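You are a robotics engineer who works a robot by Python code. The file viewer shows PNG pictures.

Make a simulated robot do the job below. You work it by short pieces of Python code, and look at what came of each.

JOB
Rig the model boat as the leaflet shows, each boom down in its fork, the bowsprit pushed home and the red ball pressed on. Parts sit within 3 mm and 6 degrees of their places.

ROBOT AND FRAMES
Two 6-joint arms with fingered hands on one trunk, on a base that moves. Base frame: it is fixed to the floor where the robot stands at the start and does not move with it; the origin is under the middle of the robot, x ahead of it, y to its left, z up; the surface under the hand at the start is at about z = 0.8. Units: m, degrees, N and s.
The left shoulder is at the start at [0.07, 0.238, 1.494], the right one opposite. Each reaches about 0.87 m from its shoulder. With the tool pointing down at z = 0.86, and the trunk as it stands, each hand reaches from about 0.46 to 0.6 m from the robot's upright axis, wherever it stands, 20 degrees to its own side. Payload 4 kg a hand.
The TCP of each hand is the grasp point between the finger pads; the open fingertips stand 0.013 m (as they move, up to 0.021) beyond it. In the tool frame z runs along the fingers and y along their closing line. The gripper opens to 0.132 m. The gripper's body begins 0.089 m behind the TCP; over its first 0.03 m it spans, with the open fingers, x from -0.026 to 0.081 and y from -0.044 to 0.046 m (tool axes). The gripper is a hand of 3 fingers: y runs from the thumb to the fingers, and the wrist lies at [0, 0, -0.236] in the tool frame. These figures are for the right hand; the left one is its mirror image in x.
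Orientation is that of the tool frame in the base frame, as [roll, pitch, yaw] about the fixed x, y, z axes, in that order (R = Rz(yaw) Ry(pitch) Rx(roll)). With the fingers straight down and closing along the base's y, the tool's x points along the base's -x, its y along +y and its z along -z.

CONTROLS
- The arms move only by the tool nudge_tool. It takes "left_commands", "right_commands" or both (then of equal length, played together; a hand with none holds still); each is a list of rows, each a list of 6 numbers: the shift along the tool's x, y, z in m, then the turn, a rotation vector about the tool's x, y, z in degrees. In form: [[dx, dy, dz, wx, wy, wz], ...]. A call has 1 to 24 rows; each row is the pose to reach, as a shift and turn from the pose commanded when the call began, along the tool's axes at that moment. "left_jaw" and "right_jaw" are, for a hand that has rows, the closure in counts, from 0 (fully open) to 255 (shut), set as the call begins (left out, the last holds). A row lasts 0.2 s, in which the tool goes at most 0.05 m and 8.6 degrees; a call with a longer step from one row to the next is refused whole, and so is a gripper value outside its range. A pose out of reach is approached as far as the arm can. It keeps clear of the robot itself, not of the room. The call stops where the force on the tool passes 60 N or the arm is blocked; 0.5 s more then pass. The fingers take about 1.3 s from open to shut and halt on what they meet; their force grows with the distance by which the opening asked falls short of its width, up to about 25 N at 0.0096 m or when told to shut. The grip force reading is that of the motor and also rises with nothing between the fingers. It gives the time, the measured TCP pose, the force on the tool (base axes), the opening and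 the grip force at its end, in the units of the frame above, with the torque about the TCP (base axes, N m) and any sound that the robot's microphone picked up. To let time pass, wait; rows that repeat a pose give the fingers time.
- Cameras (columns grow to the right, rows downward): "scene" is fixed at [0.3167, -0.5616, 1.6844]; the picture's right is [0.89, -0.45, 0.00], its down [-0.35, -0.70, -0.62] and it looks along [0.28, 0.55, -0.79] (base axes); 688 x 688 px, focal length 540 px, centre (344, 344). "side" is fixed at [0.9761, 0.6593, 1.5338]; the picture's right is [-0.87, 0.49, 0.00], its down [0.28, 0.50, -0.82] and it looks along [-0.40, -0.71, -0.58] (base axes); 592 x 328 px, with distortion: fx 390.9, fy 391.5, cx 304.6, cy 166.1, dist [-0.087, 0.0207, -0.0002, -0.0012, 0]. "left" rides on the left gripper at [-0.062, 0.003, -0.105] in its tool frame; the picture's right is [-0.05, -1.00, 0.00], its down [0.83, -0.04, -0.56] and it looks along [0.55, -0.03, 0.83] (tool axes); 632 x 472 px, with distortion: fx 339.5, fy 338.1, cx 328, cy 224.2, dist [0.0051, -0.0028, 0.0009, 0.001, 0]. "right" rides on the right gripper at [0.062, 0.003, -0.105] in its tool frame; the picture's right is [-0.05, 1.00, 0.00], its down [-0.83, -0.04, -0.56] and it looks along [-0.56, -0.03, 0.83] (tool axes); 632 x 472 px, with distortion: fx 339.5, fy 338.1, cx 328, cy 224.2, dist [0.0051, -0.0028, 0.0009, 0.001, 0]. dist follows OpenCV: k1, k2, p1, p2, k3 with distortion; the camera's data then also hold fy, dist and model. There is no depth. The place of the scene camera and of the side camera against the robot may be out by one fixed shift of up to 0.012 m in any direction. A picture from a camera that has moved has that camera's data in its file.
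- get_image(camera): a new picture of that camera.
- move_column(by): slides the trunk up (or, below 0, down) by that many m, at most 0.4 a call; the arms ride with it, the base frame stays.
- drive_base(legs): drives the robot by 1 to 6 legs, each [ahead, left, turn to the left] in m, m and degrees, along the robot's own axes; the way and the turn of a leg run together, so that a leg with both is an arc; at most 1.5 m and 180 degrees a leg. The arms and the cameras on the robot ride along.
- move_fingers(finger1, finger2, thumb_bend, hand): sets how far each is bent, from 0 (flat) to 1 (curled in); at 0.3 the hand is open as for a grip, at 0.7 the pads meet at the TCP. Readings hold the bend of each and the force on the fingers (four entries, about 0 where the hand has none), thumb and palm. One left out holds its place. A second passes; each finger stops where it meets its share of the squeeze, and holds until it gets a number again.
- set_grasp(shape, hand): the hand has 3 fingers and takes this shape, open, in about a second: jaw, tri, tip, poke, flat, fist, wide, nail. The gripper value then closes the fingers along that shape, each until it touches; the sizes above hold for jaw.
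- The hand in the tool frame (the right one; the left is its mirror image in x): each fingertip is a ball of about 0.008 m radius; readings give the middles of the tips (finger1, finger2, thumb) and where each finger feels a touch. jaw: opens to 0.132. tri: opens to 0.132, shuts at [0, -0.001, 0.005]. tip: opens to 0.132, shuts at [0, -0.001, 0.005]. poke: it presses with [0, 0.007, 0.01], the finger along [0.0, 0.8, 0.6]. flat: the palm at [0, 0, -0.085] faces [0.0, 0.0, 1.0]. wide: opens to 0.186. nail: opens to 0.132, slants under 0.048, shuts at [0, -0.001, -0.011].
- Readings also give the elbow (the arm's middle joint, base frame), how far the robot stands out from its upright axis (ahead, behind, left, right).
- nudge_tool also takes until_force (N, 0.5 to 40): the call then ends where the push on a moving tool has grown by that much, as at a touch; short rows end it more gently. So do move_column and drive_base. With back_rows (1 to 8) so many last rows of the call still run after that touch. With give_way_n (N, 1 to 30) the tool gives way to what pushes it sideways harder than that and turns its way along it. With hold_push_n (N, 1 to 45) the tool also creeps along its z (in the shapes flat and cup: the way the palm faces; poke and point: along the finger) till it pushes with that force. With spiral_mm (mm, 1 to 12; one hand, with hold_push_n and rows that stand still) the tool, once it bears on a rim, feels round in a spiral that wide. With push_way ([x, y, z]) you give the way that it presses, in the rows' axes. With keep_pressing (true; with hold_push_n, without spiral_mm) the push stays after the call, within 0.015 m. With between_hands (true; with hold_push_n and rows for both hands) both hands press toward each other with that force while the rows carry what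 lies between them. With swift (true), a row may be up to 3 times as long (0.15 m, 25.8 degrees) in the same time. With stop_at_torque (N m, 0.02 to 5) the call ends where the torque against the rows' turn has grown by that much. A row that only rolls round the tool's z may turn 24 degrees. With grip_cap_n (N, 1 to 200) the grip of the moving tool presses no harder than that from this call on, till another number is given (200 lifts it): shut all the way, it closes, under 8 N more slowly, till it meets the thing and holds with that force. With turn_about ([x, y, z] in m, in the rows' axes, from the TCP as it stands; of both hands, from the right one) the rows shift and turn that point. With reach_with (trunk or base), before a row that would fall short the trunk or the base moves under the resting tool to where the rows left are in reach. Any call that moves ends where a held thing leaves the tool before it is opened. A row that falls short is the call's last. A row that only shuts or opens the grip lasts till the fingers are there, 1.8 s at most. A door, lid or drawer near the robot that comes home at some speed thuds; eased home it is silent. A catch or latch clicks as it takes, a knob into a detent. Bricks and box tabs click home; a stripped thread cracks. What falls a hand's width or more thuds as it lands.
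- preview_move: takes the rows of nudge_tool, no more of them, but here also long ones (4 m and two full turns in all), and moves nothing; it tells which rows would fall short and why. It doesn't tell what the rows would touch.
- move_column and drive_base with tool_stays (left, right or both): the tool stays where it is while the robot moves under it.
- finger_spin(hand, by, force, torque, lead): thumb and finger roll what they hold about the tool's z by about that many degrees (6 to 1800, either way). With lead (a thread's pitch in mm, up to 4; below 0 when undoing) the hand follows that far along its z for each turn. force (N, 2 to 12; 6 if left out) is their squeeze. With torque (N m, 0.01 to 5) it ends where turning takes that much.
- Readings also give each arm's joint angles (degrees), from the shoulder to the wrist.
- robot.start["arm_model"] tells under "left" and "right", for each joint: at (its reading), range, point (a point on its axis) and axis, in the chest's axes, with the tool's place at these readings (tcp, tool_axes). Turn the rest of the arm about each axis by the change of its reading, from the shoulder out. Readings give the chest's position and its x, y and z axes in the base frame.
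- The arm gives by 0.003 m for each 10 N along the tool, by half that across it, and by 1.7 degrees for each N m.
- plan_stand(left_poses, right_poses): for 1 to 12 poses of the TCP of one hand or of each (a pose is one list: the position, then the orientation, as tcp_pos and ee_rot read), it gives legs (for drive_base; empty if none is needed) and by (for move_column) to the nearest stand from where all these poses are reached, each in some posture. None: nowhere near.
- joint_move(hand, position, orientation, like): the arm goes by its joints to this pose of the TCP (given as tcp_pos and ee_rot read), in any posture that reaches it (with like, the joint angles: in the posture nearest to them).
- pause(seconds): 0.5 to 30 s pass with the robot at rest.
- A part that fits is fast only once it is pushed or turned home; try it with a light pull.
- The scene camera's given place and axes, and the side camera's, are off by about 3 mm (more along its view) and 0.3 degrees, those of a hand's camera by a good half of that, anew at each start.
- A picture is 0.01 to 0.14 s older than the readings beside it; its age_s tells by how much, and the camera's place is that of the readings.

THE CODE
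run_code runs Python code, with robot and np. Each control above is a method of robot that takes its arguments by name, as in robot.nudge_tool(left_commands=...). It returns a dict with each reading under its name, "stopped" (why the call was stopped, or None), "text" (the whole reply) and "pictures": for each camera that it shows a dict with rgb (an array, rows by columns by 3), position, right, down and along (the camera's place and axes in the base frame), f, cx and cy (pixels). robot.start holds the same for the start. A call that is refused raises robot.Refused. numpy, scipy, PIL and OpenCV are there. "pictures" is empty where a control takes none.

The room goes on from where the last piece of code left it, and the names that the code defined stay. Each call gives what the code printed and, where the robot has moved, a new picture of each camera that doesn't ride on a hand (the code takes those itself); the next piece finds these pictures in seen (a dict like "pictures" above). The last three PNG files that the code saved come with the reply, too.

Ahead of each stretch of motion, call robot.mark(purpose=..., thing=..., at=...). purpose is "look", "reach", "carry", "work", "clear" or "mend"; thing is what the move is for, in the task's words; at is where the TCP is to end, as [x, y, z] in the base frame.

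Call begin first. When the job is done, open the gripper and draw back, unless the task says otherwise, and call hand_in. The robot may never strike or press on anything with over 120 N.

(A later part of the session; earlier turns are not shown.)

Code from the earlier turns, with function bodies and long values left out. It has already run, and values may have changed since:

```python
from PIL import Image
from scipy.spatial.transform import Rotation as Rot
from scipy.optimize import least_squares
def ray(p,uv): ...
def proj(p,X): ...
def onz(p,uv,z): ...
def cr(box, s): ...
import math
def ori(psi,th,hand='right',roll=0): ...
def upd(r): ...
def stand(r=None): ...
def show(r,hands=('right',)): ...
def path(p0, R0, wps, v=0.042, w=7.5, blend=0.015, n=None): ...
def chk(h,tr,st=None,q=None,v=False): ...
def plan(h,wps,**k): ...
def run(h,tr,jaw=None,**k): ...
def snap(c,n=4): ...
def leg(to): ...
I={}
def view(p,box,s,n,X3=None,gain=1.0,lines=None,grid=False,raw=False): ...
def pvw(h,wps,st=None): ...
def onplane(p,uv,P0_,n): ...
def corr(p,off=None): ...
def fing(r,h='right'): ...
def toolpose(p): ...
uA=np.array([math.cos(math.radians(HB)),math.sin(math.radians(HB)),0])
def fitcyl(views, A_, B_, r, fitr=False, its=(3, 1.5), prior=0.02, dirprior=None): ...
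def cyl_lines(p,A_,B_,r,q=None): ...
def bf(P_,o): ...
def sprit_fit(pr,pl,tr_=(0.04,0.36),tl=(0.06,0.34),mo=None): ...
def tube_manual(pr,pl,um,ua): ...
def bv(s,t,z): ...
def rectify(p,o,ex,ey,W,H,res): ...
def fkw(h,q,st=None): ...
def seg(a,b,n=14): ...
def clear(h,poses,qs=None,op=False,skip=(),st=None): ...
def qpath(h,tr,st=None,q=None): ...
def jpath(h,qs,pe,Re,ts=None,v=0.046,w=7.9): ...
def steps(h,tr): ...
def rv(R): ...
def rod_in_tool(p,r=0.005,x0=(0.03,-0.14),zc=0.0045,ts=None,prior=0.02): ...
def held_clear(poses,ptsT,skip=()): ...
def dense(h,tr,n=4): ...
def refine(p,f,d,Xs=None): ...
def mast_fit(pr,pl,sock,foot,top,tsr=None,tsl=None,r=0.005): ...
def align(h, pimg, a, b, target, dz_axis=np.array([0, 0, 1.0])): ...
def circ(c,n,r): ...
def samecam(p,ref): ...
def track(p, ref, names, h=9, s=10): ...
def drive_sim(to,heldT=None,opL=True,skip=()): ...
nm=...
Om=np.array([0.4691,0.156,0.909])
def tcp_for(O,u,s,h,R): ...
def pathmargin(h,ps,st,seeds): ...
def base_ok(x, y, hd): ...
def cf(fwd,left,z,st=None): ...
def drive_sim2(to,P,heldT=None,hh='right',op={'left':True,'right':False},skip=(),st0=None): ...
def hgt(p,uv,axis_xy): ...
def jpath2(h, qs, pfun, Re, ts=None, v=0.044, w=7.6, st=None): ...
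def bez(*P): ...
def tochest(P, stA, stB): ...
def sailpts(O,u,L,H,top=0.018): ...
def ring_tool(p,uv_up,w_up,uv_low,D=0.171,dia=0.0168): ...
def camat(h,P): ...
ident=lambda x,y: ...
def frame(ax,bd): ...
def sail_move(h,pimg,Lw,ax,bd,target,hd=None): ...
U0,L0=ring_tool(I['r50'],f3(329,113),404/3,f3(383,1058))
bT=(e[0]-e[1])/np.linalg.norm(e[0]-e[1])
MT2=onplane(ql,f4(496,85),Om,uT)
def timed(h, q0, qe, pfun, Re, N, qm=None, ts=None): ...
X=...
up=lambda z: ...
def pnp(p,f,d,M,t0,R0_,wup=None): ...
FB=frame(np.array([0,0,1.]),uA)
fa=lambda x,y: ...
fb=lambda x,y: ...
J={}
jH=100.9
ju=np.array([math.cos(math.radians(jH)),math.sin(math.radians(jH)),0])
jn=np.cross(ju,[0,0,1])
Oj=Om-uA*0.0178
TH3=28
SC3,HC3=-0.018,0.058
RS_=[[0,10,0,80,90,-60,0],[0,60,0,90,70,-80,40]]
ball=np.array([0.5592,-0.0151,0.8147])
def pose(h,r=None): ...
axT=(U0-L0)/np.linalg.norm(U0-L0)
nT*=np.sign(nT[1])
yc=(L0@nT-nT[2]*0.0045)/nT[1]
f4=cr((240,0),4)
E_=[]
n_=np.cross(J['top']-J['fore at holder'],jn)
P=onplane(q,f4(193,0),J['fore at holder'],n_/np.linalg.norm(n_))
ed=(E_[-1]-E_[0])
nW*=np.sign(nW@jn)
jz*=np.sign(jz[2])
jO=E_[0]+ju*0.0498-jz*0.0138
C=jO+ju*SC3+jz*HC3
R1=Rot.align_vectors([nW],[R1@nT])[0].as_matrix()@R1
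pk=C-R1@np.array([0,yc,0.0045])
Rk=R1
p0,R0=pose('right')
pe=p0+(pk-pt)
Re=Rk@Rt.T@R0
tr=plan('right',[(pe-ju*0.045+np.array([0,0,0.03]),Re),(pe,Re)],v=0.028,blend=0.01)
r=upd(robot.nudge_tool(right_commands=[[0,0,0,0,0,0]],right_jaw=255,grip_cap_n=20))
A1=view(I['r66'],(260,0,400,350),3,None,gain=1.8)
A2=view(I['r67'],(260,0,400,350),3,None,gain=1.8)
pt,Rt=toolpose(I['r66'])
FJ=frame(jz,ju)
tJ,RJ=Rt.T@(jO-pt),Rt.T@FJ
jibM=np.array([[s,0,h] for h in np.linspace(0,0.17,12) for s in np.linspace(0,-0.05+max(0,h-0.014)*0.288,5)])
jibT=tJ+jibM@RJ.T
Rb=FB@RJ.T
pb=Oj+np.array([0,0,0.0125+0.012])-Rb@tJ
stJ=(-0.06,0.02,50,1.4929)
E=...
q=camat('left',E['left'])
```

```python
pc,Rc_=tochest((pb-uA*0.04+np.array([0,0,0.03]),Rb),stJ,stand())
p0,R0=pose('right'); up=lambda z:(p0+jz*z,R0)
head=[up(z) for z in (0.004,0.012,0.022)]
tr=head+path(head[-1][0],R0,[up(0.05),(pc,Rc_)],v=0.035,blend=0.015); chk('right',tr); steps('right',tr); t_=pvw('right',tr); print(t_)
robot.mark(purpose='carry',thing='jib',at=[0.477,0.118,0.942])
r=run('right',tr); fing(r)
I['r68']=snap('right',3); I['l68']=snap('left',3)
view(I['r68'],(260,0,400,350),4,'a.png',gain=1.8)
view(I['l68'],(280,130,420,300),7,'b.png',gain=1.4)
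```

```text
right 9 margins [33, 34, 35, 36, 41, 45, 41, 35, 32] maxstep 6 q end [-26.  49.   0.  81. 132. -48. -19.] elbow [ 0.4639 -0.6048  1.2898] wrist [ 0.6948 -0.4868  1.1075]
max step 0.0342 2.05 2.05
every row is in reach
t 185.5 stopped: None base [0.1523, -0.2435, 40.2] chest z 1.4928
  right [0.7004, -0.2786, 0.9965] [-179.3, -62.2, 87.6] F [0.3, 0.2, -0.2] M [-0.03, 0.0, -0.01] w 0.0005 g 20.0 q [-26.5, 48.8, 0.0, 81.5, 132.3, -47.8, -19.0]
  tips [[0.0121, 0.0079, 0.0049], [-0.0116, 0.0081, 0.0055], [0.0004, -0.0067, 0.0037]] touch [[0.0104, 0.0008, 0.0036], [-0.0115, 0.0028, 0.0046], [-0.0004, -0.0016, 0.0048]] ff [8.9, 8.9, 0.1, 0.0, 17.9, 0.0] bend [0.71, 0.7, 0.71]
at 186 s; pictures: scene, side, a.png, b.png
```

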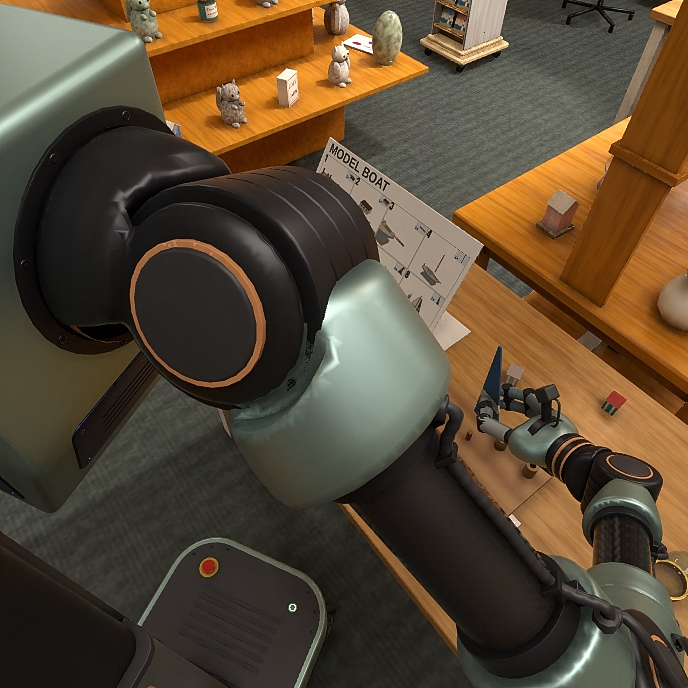

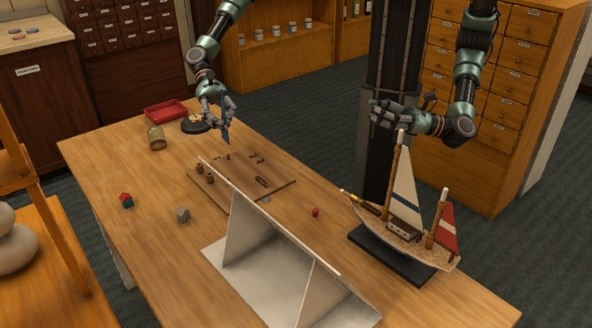

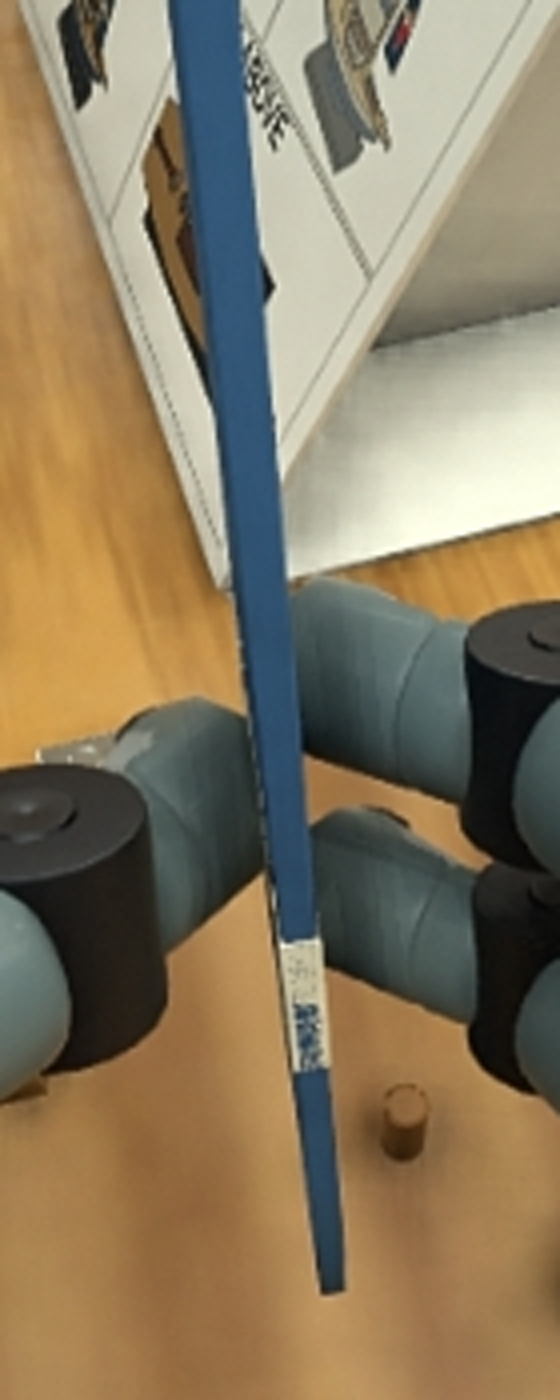

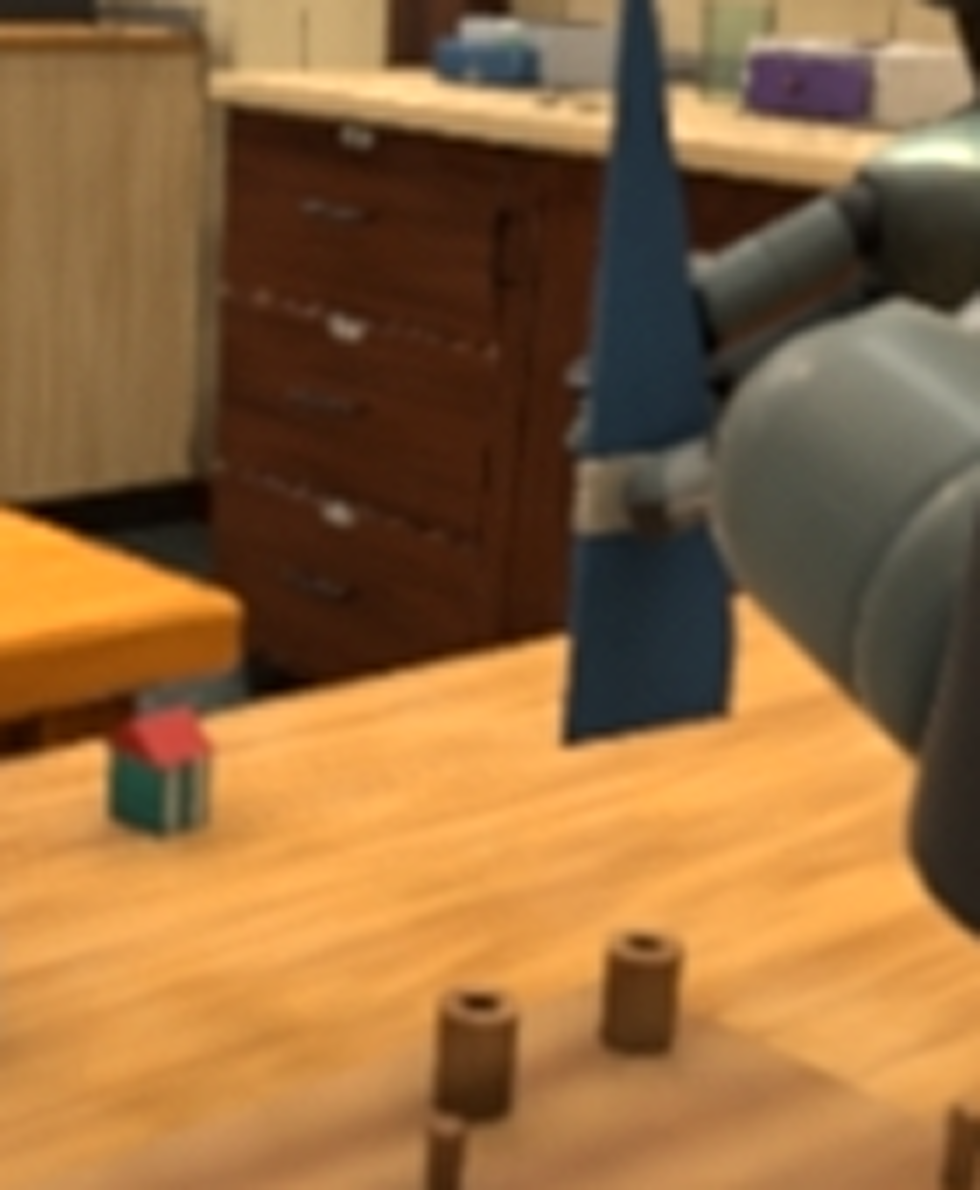

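```python
r=upd(robot.drive_base(legs=[leg(stJ)])); show(r,('right','left'))
I['r69']=snap('right',3); I['l69']=snap('left',3)
sl_=['slotAN','slotAF','slotFN','slotFF','tubeA']
view(I['r69'],(260,0,420,400),4,'a.png',[X[k] for k in nm+sl_],gain=1.8)
view(I['l69'],(240,80,420,330),5,'b.png',[X[k] for k in nm+sl_],gain=1.4)
```

```text
t 188.3 stopped: None base [-0.0586, 0.0189, 50.4] chest z 1.4918
  right [0.4887, 0.0774, 0.9962] [-179.8, -62.1, 98.0] F [0.1, -0.1, -0.2] M [-0.03, 0.0, 0.0] w 0.0005 g 20.0 q [-26.5, 48.7, 0.0, 81.3, 132.2, -47.9, -19.1]
  left [0.1435, 0.2839, 1.0855] [0.3, 73.6, -19.2] F [-0.2, 0.2, 0.0] M [0.03, 0.02, 0.0] w 0.0388 g 0.0 q [-20.9, -1.1, 0.0, 85.1, 112.8, -79.7, -31.0]
at 188 s; pictures: scene, side, a.png, b.png
```

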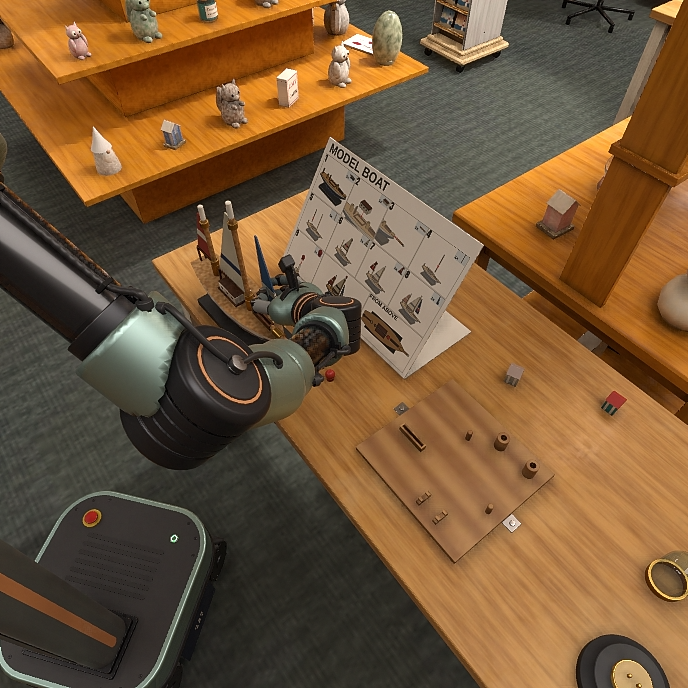

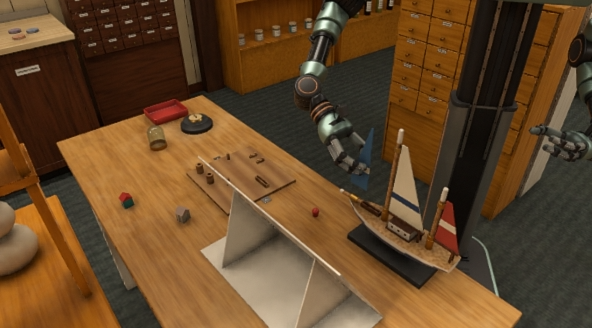

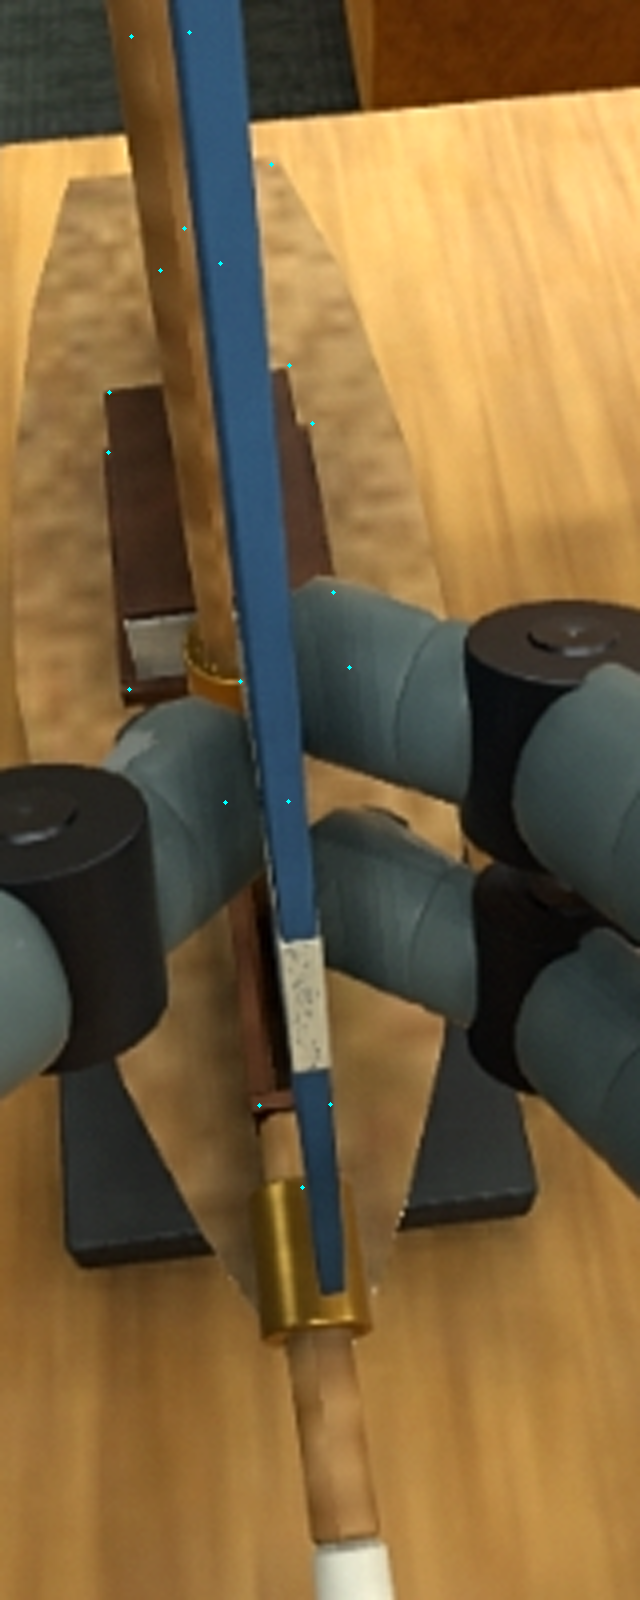

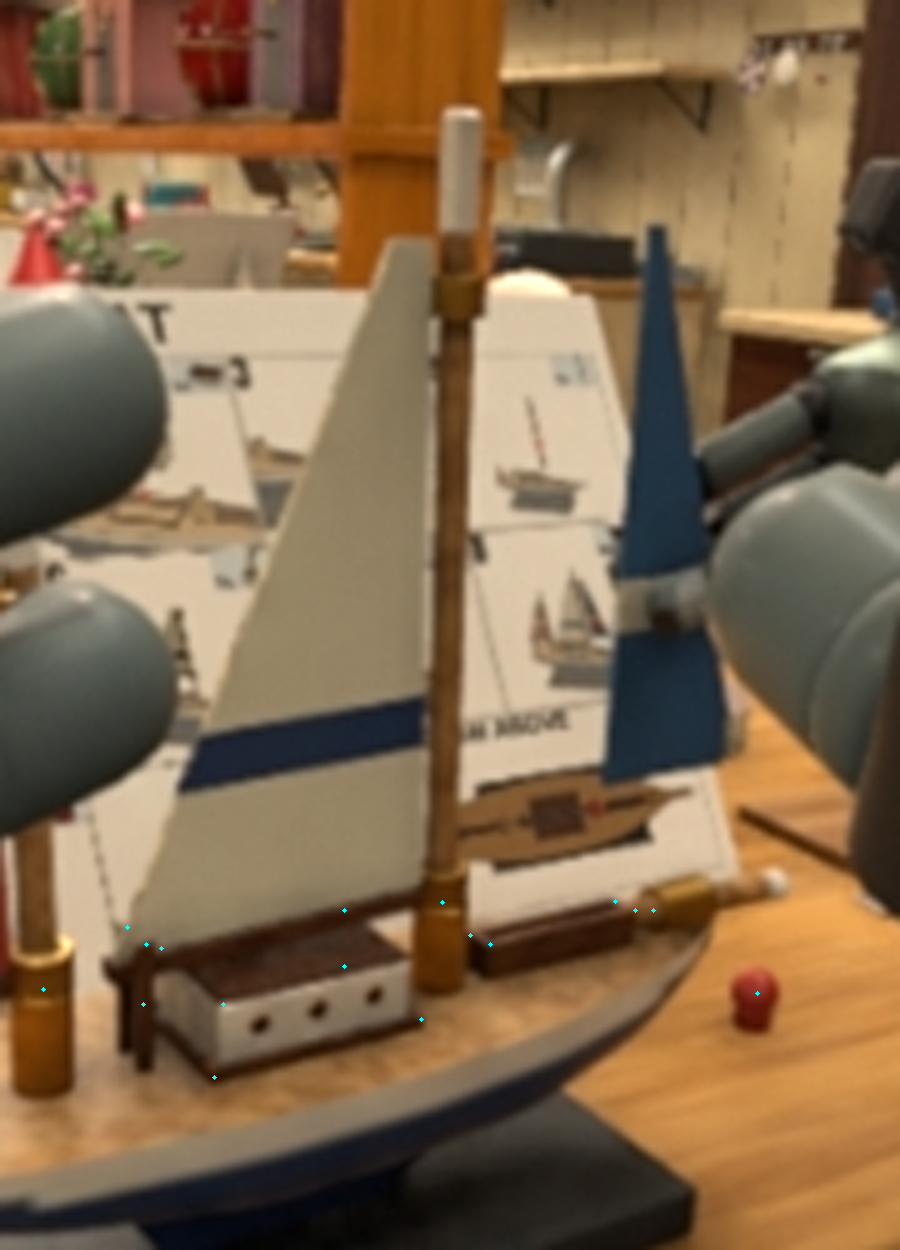

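```python
A1=view(I['r53'],(330,268,380,360),11,None,gain=2.4); A2=view(I['r47'],(335,392,385,472),11,None,gain=2.4); A2=np.pad(A2,((0,A1.shape[0]-A2.shape[0]),(0,0),(0,0)))
A3=view(I['r51'],(330,380,380,472),11,None,gain=2.4)
Image.fromarray(np.hstack([A1,A2,A3])).save('a.png')
A1=view(I['r69'],(295,0,345,110),10,None,gain=2.4); A2=view(I['r69'],(305,110,355,220),10,None,gain=2.4); A3=view(I['r69'],(315,220,365,330),10,None,gain=2.4)
Image.fromarray(np.hstack([A1,A2,A3])).save('b.png')
view(I['l69'],(320,115,410,290),7,'c.png',gain=1.6)
```

```text
at 188 s; pictures: a.png, b.png, c.png
```

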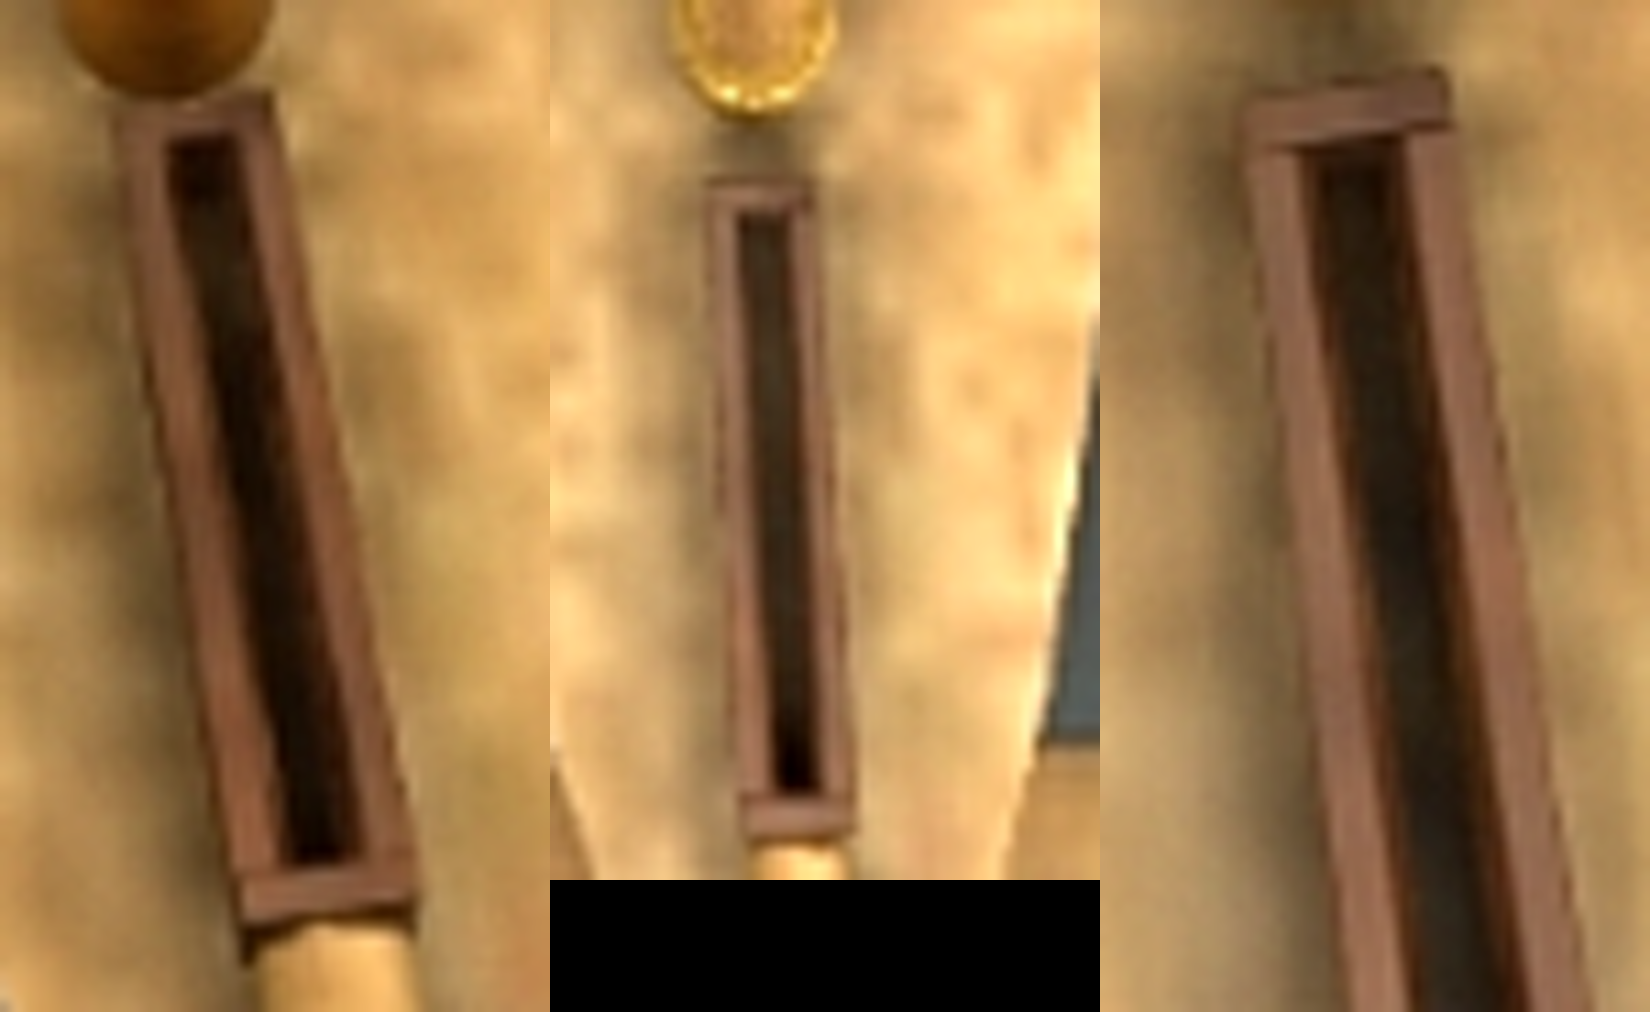

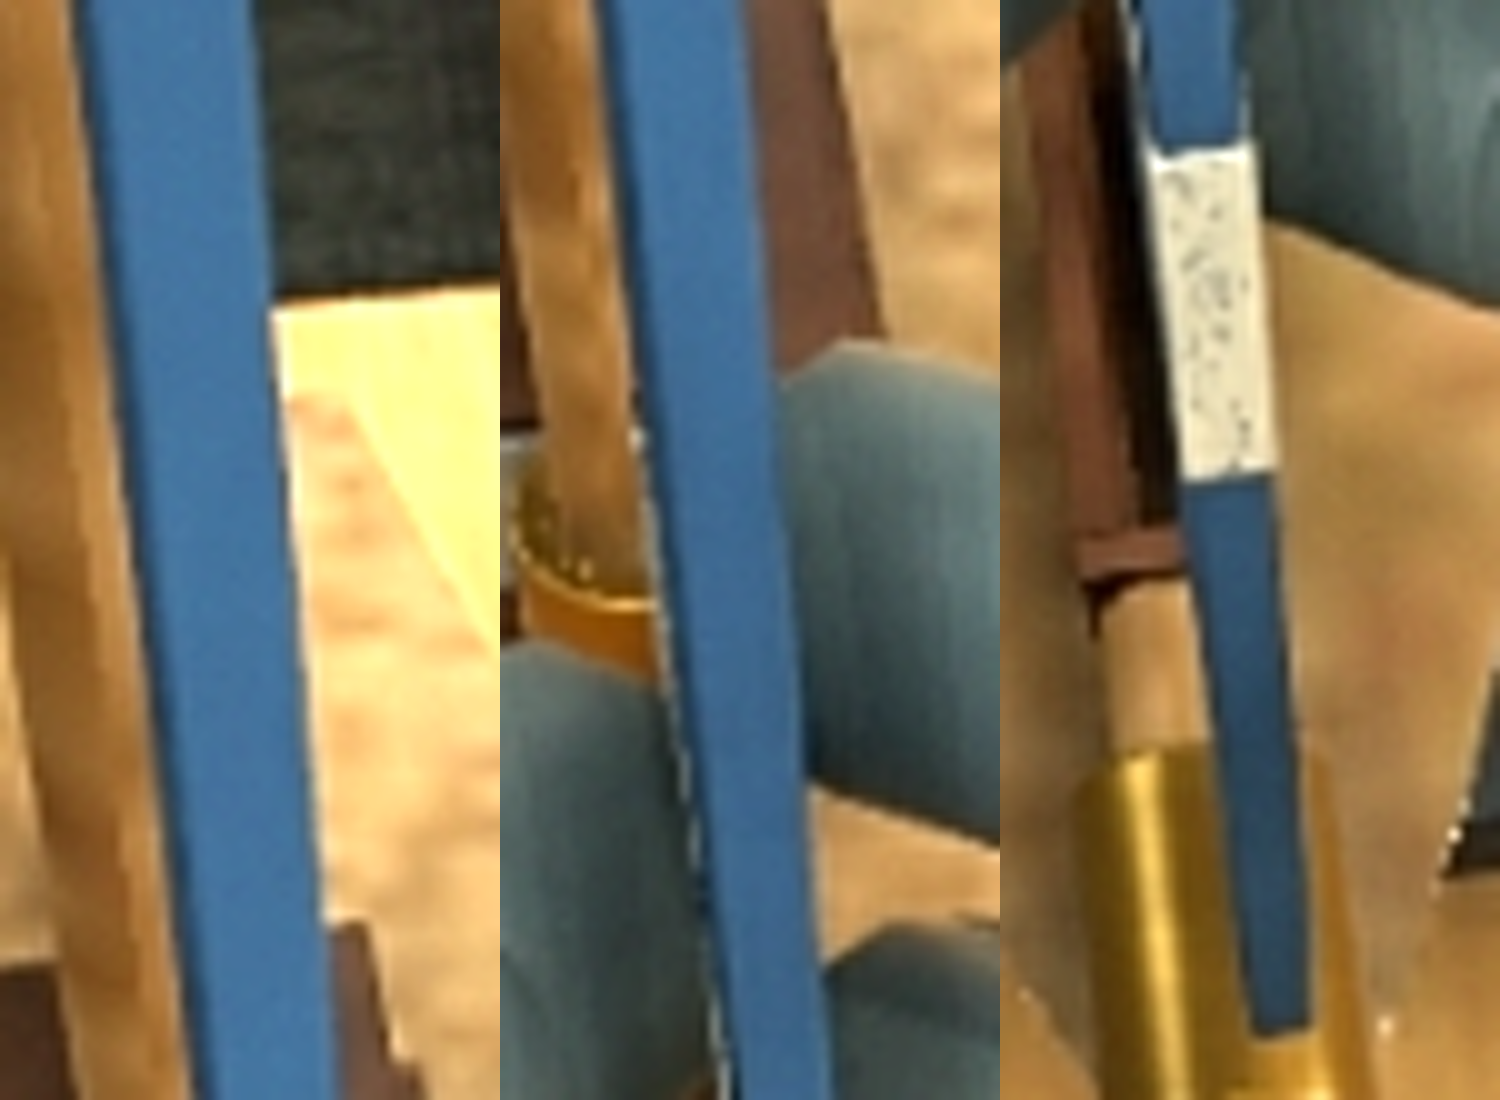

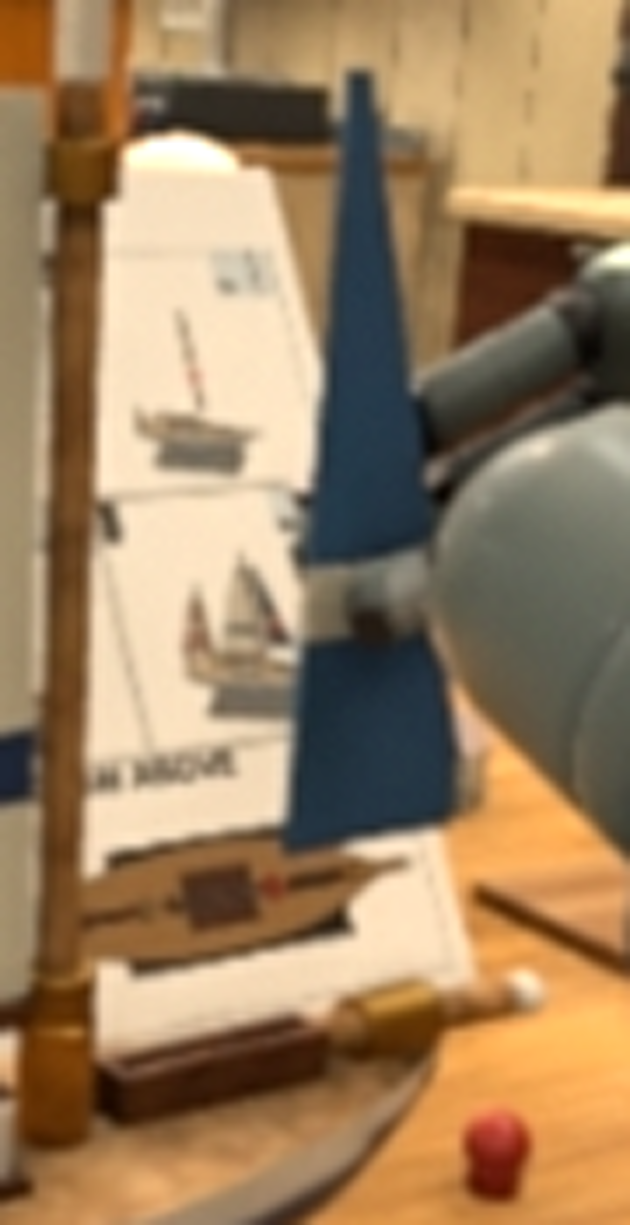

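```python
refine(I['r53'],cr((180,0),3),{'roofAN':(392,544),'frame3':(409,752),'frame1':(561,731),'roofFF':(547,688),'forkA2':(400,304)})
fs=cr((330,268),11); q=corr(I['r53']); SL={}
for k,u in {'iAN':(165,141),'iAF':(238,134),'iFN':(285,868),'iFF':(367,858),'oFN':(243,925),'oFF':(413,905),'oAN':(115,106),'oAF':(271,92)}.items():
    SL[k]=onz(q,fs(*u),0.8935); print('r53',k,bf(SL[k],Om))
q=corr(I['r47']); fs=cr((335,392),11)
for k,u in {'iAN':(187,212),'iAF':(243,209),'iFN':(222,795),'iFF':(271,792),'oFN':(195,836),'oFF':(304,831)}.items(): print('r47',k,bf(onz(q,fs(*u),0.8935),Om))
q=corr(I['r51']); fs=cr((330,380),11)
for k,u in {'iAN':(193,149),'iAF':(304,136)}.items(): print('r51',k,bf(onz(q,fs(*u),0.8935),Om))
```

```text
refine right [-0.1  -0.01  0.21] [ 0.03 -0.05 -0.05] res [ 0.1  0.8  0.5 -1.5 -1.6 -0.1  0.2  0.5 -0.6 -0.2]
r53 iAN [-17.36  -1.97 -15.5 ]
r53 iAF [-17.58   3.37 -15.5 ]
r53 iFN [-69.2   -1.84 -15.5 ]
r53 iFF [-69.28   3.55 -15.5 ]
r53 oFN [-72.37  -5.12 -15.5 ]
r53 oFF [-72.58   5.96 -15.5 ]
r53 oAN [-14.09  -5.18 -15.5 ]
r53 oAF [-14.63   6.29 -15.5 ]
r47 iAN [-18.15  -2.74 -15.5 ]
r47 iAF [-18.    3.3 -15.5]
r47 iFN [-69.68  -2.25 -15.5 ]
r47 iFF [-69.51   2.69 -15.5 ]
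r47 oFN [-73.    -5.16 -15.5 ]
r47 oFF [-72.76   5.77 -15.5 ]
r51 iAN [-17.51  -3.08 -15.5 ]
r51 iAF [-17.55   3.15 -15.5 ]
at 188 s; pictures: none, as the robot has not moved
```

```python
for k,(s_,t_) in {'iAN':(-17.6,-2.4),'iAF':(-17.6,3.2),'iFN':(-69.4,-2.3),'iFF':(-69.4,3.2),'oFN':(-72.6,-5.15),'oFF':(-72.6,5.9),'oAN':(-14.3,-5.2),'oAF':(-14.3,6.1)}.items(): X[k]=Om+bv(s_,t_,-15.5)
f4=cr((260,0),4); fA=cr((295,0),10); fB=lambda x,y:cr((305,110),10)(x-500,y); fC=lambda x,y:cr((315,220),10)(x-1000,y); f5=cr((240,80),5); f7=cr((320,115),7)
refine(I['r69'],ident,{'roofAN':f4(105,392),'roofAF':f4(288,368),'oFN':fC(1081,584),'iFN':fC(1127,531)})
refine(I['l69'],ident,{'roofAN':f5(221,1004),'frame4':f5(213,1077),'frame3':f5(420,1018),'ball':f5(754,992),'forkM2':f5(145,945),'oAN':f7(118,1079)})
def jib_fit(pr,pl,obsR,obsL,t0,R0_,free=True):
    # model frame: x aft, y near side, z up; origin at the aft bottom corner
    qr,ql=corr(pr),corr(pl); pt,Rt=toolpose(pr)
    def geo(x):
        L=0.0498+x[6]; h=0.0015+x[7]
        P=lambda a,b,c:np.array([a,b*h,c])
        fr=lambda z:-L+(z-0.0135)*(L-0.0052)/0.1565
        return {'slN':(P(fr(0.0135),1,0.0135),P(fr(0.17),1,0.17)),'slF':(P(fr(0.0135),-1,0.0135),P(fr(0.17),-1,0.17)),'aftN':(P(0,1,0),P(0,1,0.17)),'aftF':(P(0,-1,0),P(0,-1,0.17)),'ftN':(P(-L,1,0),P(-L,1,0.0135)),'bot':(P(0,1,0),P(-L,1,0)),
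                'cFN':P(-L,1,0),'cFF':P(-L,-1,0),'cAN':P(0,1,0),'top':P(-0.0026,0,0.17),'s50':P(fr(0.05),0,0.05),'s67':P(fr(0.067),0,0.067),'a50':P(0,1,0.05),'a67':P(0,1,0.067)}
    def fn(x):
        R=Rt@Rot.from_rotvec(x[3:6]).as_matrix()@R0_; t=pt+Rt@(t0+x[:3]); G=geo(x); o=[]
        for q,obs,sg in ((qr,obsR,0.3),(ql,obsL,0.35)):
            for k,u in obs:
                g=G[k]
                if isinstance(g,tuple):
                    a,b=t+R@g[0],t+R@g[1]; oo,v=ray(q,u); n=np.cross(a-oo,b-oo); n/=np.linalg.norm(n); o.append([v@n*q['f']/sg])
                else: o.append((proj(q,t+R@g)-u)/(sg*(2 if k[0] in 'sa' else 1)))
        o+= [x[:3]/0.002,x[3:6]/0.04,[x[6]/0.0005,x[7]/0.0003]]; return np.concatenate(o)
    s=least_squares(fn,np.zeros(8),x_scale=1e-3,loss='soft_l1'); x=s.x; print('  jib res',(s.fun[:-8]*0.3).round(1),'L,th',(49.8+x[6]*1000).round(2),(3+2000*x[7]).round(2),'d',(x[:3]*1000).round(1),np.degrees(x[3:6]).round(1))
    t1,R1=t0+x[:3],Rot.from_rotvec(x[3:6]).as_matrix()@R0_; Ow,Fw=pt+Rt@t1,Rt@R1; L=0.0498+x[6]
    print('  aft corner',bf(Ow,Om),'fore corner',bf(Ow-Fw[:,0]*L,Om),'top',bf(Ow+Fw[:,2]*0.17,Om)); return t1,R1,Ow,Fw,L
obsR=[('aftN',fA(72,10)),('aftN',fA(130,520)),('aftN',fA(190,1090)),('slN',fA(98,10)),('slN',fA(158,520)),('slN',fA(213,1090)),('slF',fA(253,10)),('slF',fA(297,520)),('slF',fA(343,1090)),('slF',fB(765,200)),('slF',fB(820,900)),
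      ('s67',fC(1203,149)),('s50',fC(1228,477)),('slN',fC(1205,700)),('slF',fC(1295,700)),('cFN',fC(1255,1037)),('cFF',fC(1311,1031))]
obsL=[('cAN',f7(288,853)),('cFN',f7(449,820)),('top',f7(360,70)),('aftF',f7(284,845)),('aftF',f7(297,700)),('aftF',f7(319,420)),('aftF',f7(343,120)),('slN',f7(380,140)),('slN',f7(410,360)),('slN',f7(447,700)),('a67',f7(311,565)),('a50',f7(305,645))]
tJ2,RJ2,Ow,Fw,LJ=jib_fit(I['r69'],I['l69'],obsR,obsL,tJ,RJ)
```

```text
refine right [ 0.62 -0.47  0.56] [ 0.01  0.03 -0.08] res [ 0.2  0.4 -0.4 -0.2  0.5 -0.1 -0.1 -0.1]
  refine left [-0.   -0.11 -0.24] [-0.02  0.06  0.04] res [ 0.  -0.1 -0.1 -0.1 -0.1  0.2  0.2  0.  -0.1 -0.2  0.3  0.3]
  jib res [-0.1  0.1 -0.  -0.   0.3 -0.4 -0.3 -0.1 -0.1  0.4  0.2 -0.3 -2.3  0.1 -1.8 -1.3  0.3 -0.2  0.3  0.3  0.1  0.   0.7  0.2  1.1  0.4  0.2  0.4  0.4  0.1 -0.2
 -0.6 -0.  -0.2  0.2  0.1  0.1 -0.1] L,th 49.5 2.87 d [ 1.5 -0.7 -2.2] [0.6 0.5 0.2]
  aft corner [-61.2    2.03  26.57] fore corner [-110.7     2.77   26.13] top [-62.71   2.13 196.56]
at 188 s; pictures: none, as the robot has not moved
```

```python
Cw=Ow-Fw[:,0]*LJ/2
dp,w=sail_move('right',I['r69'],Cw,Fw[:,2],Fw[:,0],Om+bv(-43.7,0.4,-12.0)); print(dp,w)
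p0,R0=pose('right'); R1=Rot.from_rotvec(np.radians(w)).as_matrix()@R0
tr=[(p0+dp*np.array([a,a,b]),Rot.from_rotvec(np.radians(w)*a).as_matrix()@R0) for a,b in ((0.25,0.12),(0.62,0.4),(0.88,0.7),(0.98,0.92),(1,1))]
r=run('right',tr)
I['r70']=snap('right',3); I['l70']=snap('left',3); samecam(I['l70'],I['l69']); track(I['l70'],I['l69'],['roofAN','frame4','frame3','ball','forkM2','sock miz'])
A1=view(I['r70'],(295,0,345,110),10,None,gain=2.4); A2=view(I['r70'],(305,110,355,220),10,None,gain=2.4); A3=view(I['r70'],(315,240,365,350),10,None,gain=2.4)
Image.fromarray(np.hstack([A1,A2,A3])).save('b.png')
view(I['l70'],(315,140,395,290),8,'c.png',gain=1.6)
view(I['r70'],(260,0,420,400),3,'a.png',[X[k] for k in nm+['iAN','iAF','iFN','iFF','oFN','oFF']],gain=1.8)
```

```text
[-0.0117  0.0412 -0.0384] [-0.4886 -0.1465 -0.8531]
t 189.8 stopped: None base [-0.0586, 0.0189, 50.4] chest z 1.492
  right [0.4783, 0.1187, 0.9578] [-179.6, -61.7, 97.3] F [-0.8, 0.5, 0.1] M [0.02, -0.03, -0.03] w 0.0005 g 19.8 q [-18.3, 37.8, 0.0, 76.3, 117.5, -49.3, -14.8]
  tracked ['roofAN', 'frame4', 'frame3', 'ball', 'forkM2', 'sock miz']
  refine left [0.19 0.03 0.31] [ 0.01 -0.02  0.  ] res [ 0.1  0.1 -0.   0.  -0.1 -0.1 -0.3  0.   0.2  0.   0.1 -0.1]
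at 190 s; pictures: scene, side, b.png, c.png, a.png
```

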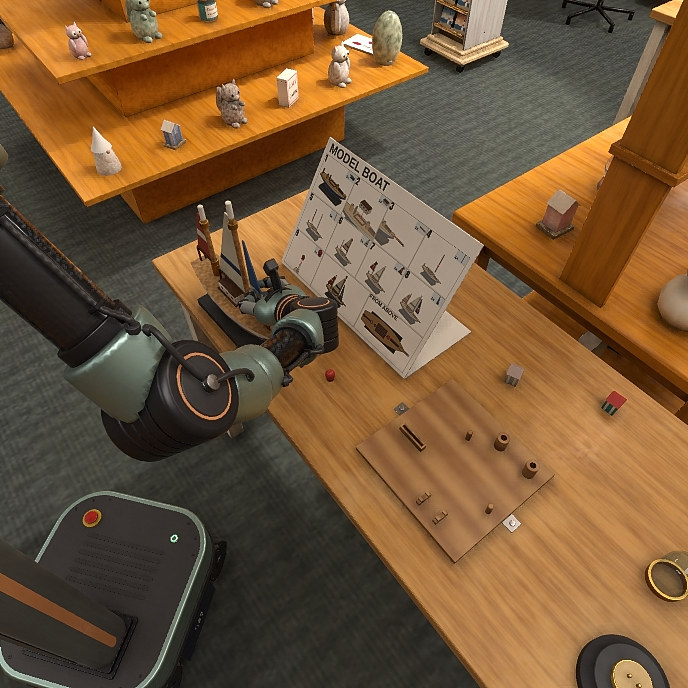

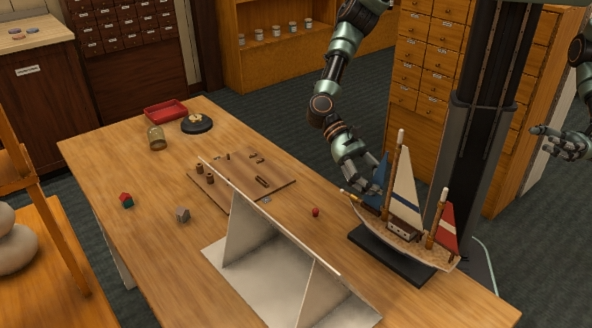

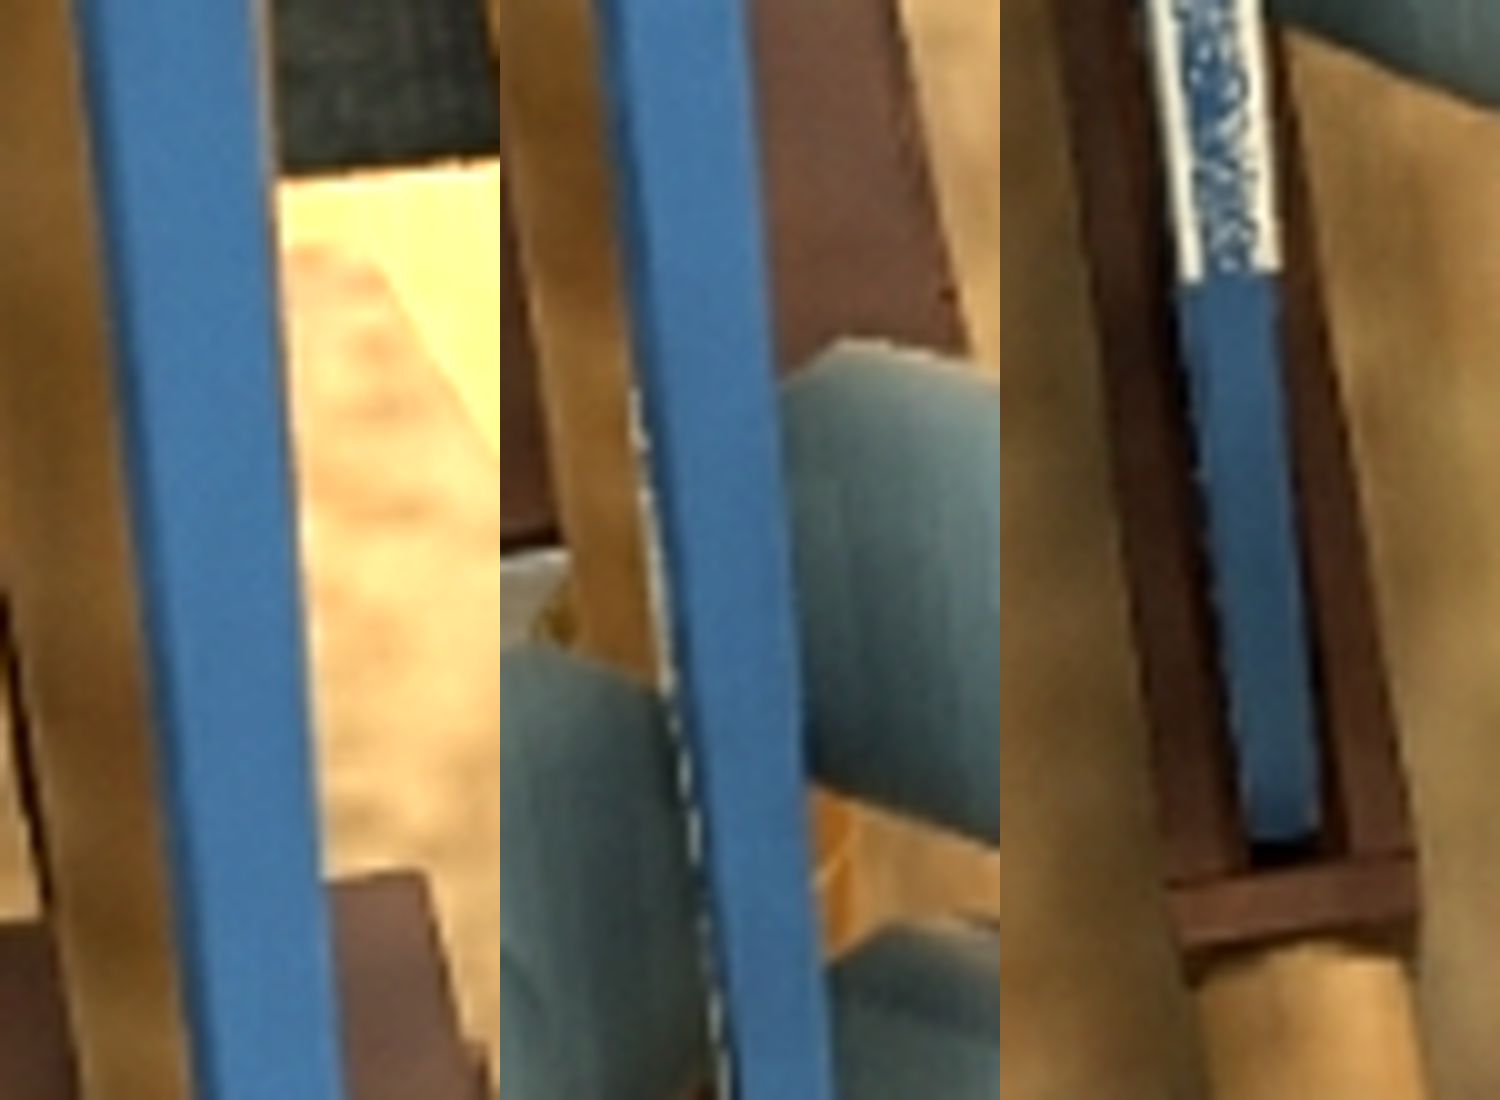

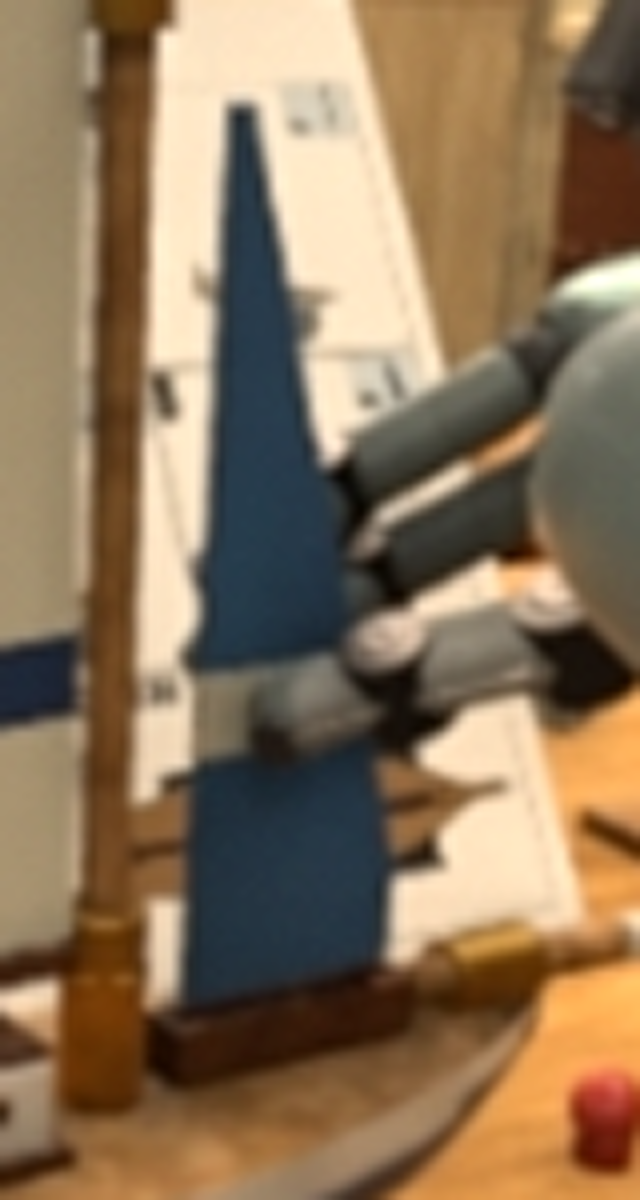

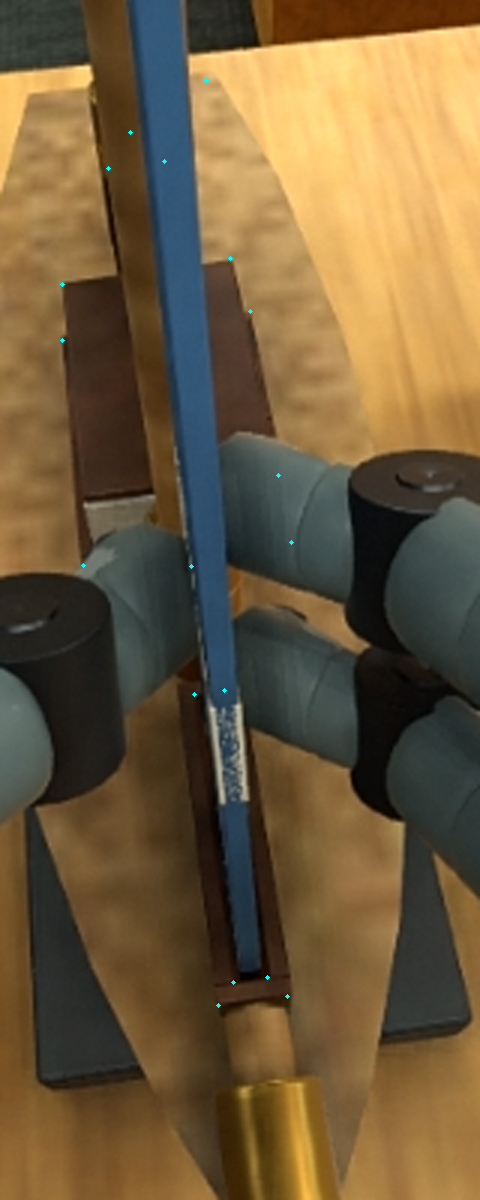

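```python
f3=cr((260,0),3); fC=lambda x,y:cr((315,240),10)(x-1000,y); f8=cr((315,140),8)
refine(I['r70'],ident,{'roofAN':f3(61,284),'roofAF':f3(232,261),'oFN':fC(1178,950),'oFF':fC(1424,920),'iFN':fC(1245,872),'iFF':fC(1352,858)})
obsR=[('aftN',fA(73,10)),('aftN',fA(131,520)),('aftN',fA(191,1090)),('slN',fA(99,10)),('slN',fA(159,520)),('slN',fA(215,1090)),('slF',fA(253,10)),('slF',fA(298,520)),('slF',fA(344,1090)),('slF',fB(767,200)),('slF',fB(821,900)),
      ('slN',fC(1205,500)),('slF',fC(1296,500)),('cFN',fC(1253,841)),('cFF',fC(1317,835))]
obsL=[('top',f8(243,101)),('aftF',f8(185,990)),('aftF',f8(192,830)),('aftF',f8(211,420)),('aftF',f8(228,140)),('slN',f8(265,170)),('slN',f8(305,420)),('ftN',f8(384,940)),('a67',f8(202,672)),('a50',f8(198,762))]
tJ3,RJ3,Ow,Fw,LJ=jib_fit(I['r70'],I['l70'],obsR,obsL,tJ2,RJ2)
```

```text
refine right [-0.52  0.07 -0.13] [0.02 0.02 0.06] res [ 0.7  0.3 -0.1 -1.   0.9  0.1 -0.4 -0.1 -0.7  0.2  0.1 -0. ]
  jib res [-0.1  0.2 -0.   0.   0.4 -0.2 -0.3 -0.1 -0.1  0.5  0.1 -1.3  0.2  0.1  0.1 -0.1 -0.1 -0.1  0.2  0.4  0.3  0.2  0.5 -0.6 -0.9 -0.7  0.2  0.   0.2 -0.1] L,th 49.16 2.92 d [ 0.1  0.1 -0.8] [-0.1 -0.8 -0.1]
  aft corner [-19.86   0.06 -11.52] fore corner [-69.01   0.07 -10.84] top [-17.5    0.43 158.46]
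at 190 s; pictures: none, as the robot has not moved
```

```python
p0,R0=pose('right')
tr=[(p0+bv(0.85,0.3,-z),R0) for z in (1,3.5,7,11,14.5,17,18.5)]
r=run('right',tr,until_force=2.5); fing(r)
I['r71']=snap('right',3); I['l71']=snap('left',3); samecam(I['l71'],I['l70'])
view(I['l71'],(315,140,395,290),8,'c.png',gain=1.6)
view(I['r71'],(290,180,400,400),5,'a.png',gain=2.4)
```

```text
t 190.9 stopped: stopped in row 3 (right hand): the force on the tool changed by as much as was asked; the commanded pose now lies on the row's line, as far along as the tool got base [-0.0586, 0.0189, 50.4] chest z 1.4919
  right [0.4769, 0.1191, 0.9543] [-179.7, -61.6, 97.1] F [-0.3, -0.6, 1.3] M [0.01, 0.03, 0.02] w 0.0005 g 20.0 q [-17.7, 37.3, 0.0, 75.6, 117.2, -49.6, -15.0]
  tips [[0.0121, 0.0079, 0.0049], [-0.0116, 0.0081, 0.0055], [0.0004, -0.0067, 0.0037]] touch [[0.0109, 0.0024, 0.0041], [-0.0122, 0.0029, 0.0046], [0.0003, -0.0014, 0.0039]] ff [9.2, 9.0, 0.1, 0.1, 18.3, 0.1] bend [0.71, 0.7, 0.71]
at 191 s; pictures: scene, side, c.png, a.png
```

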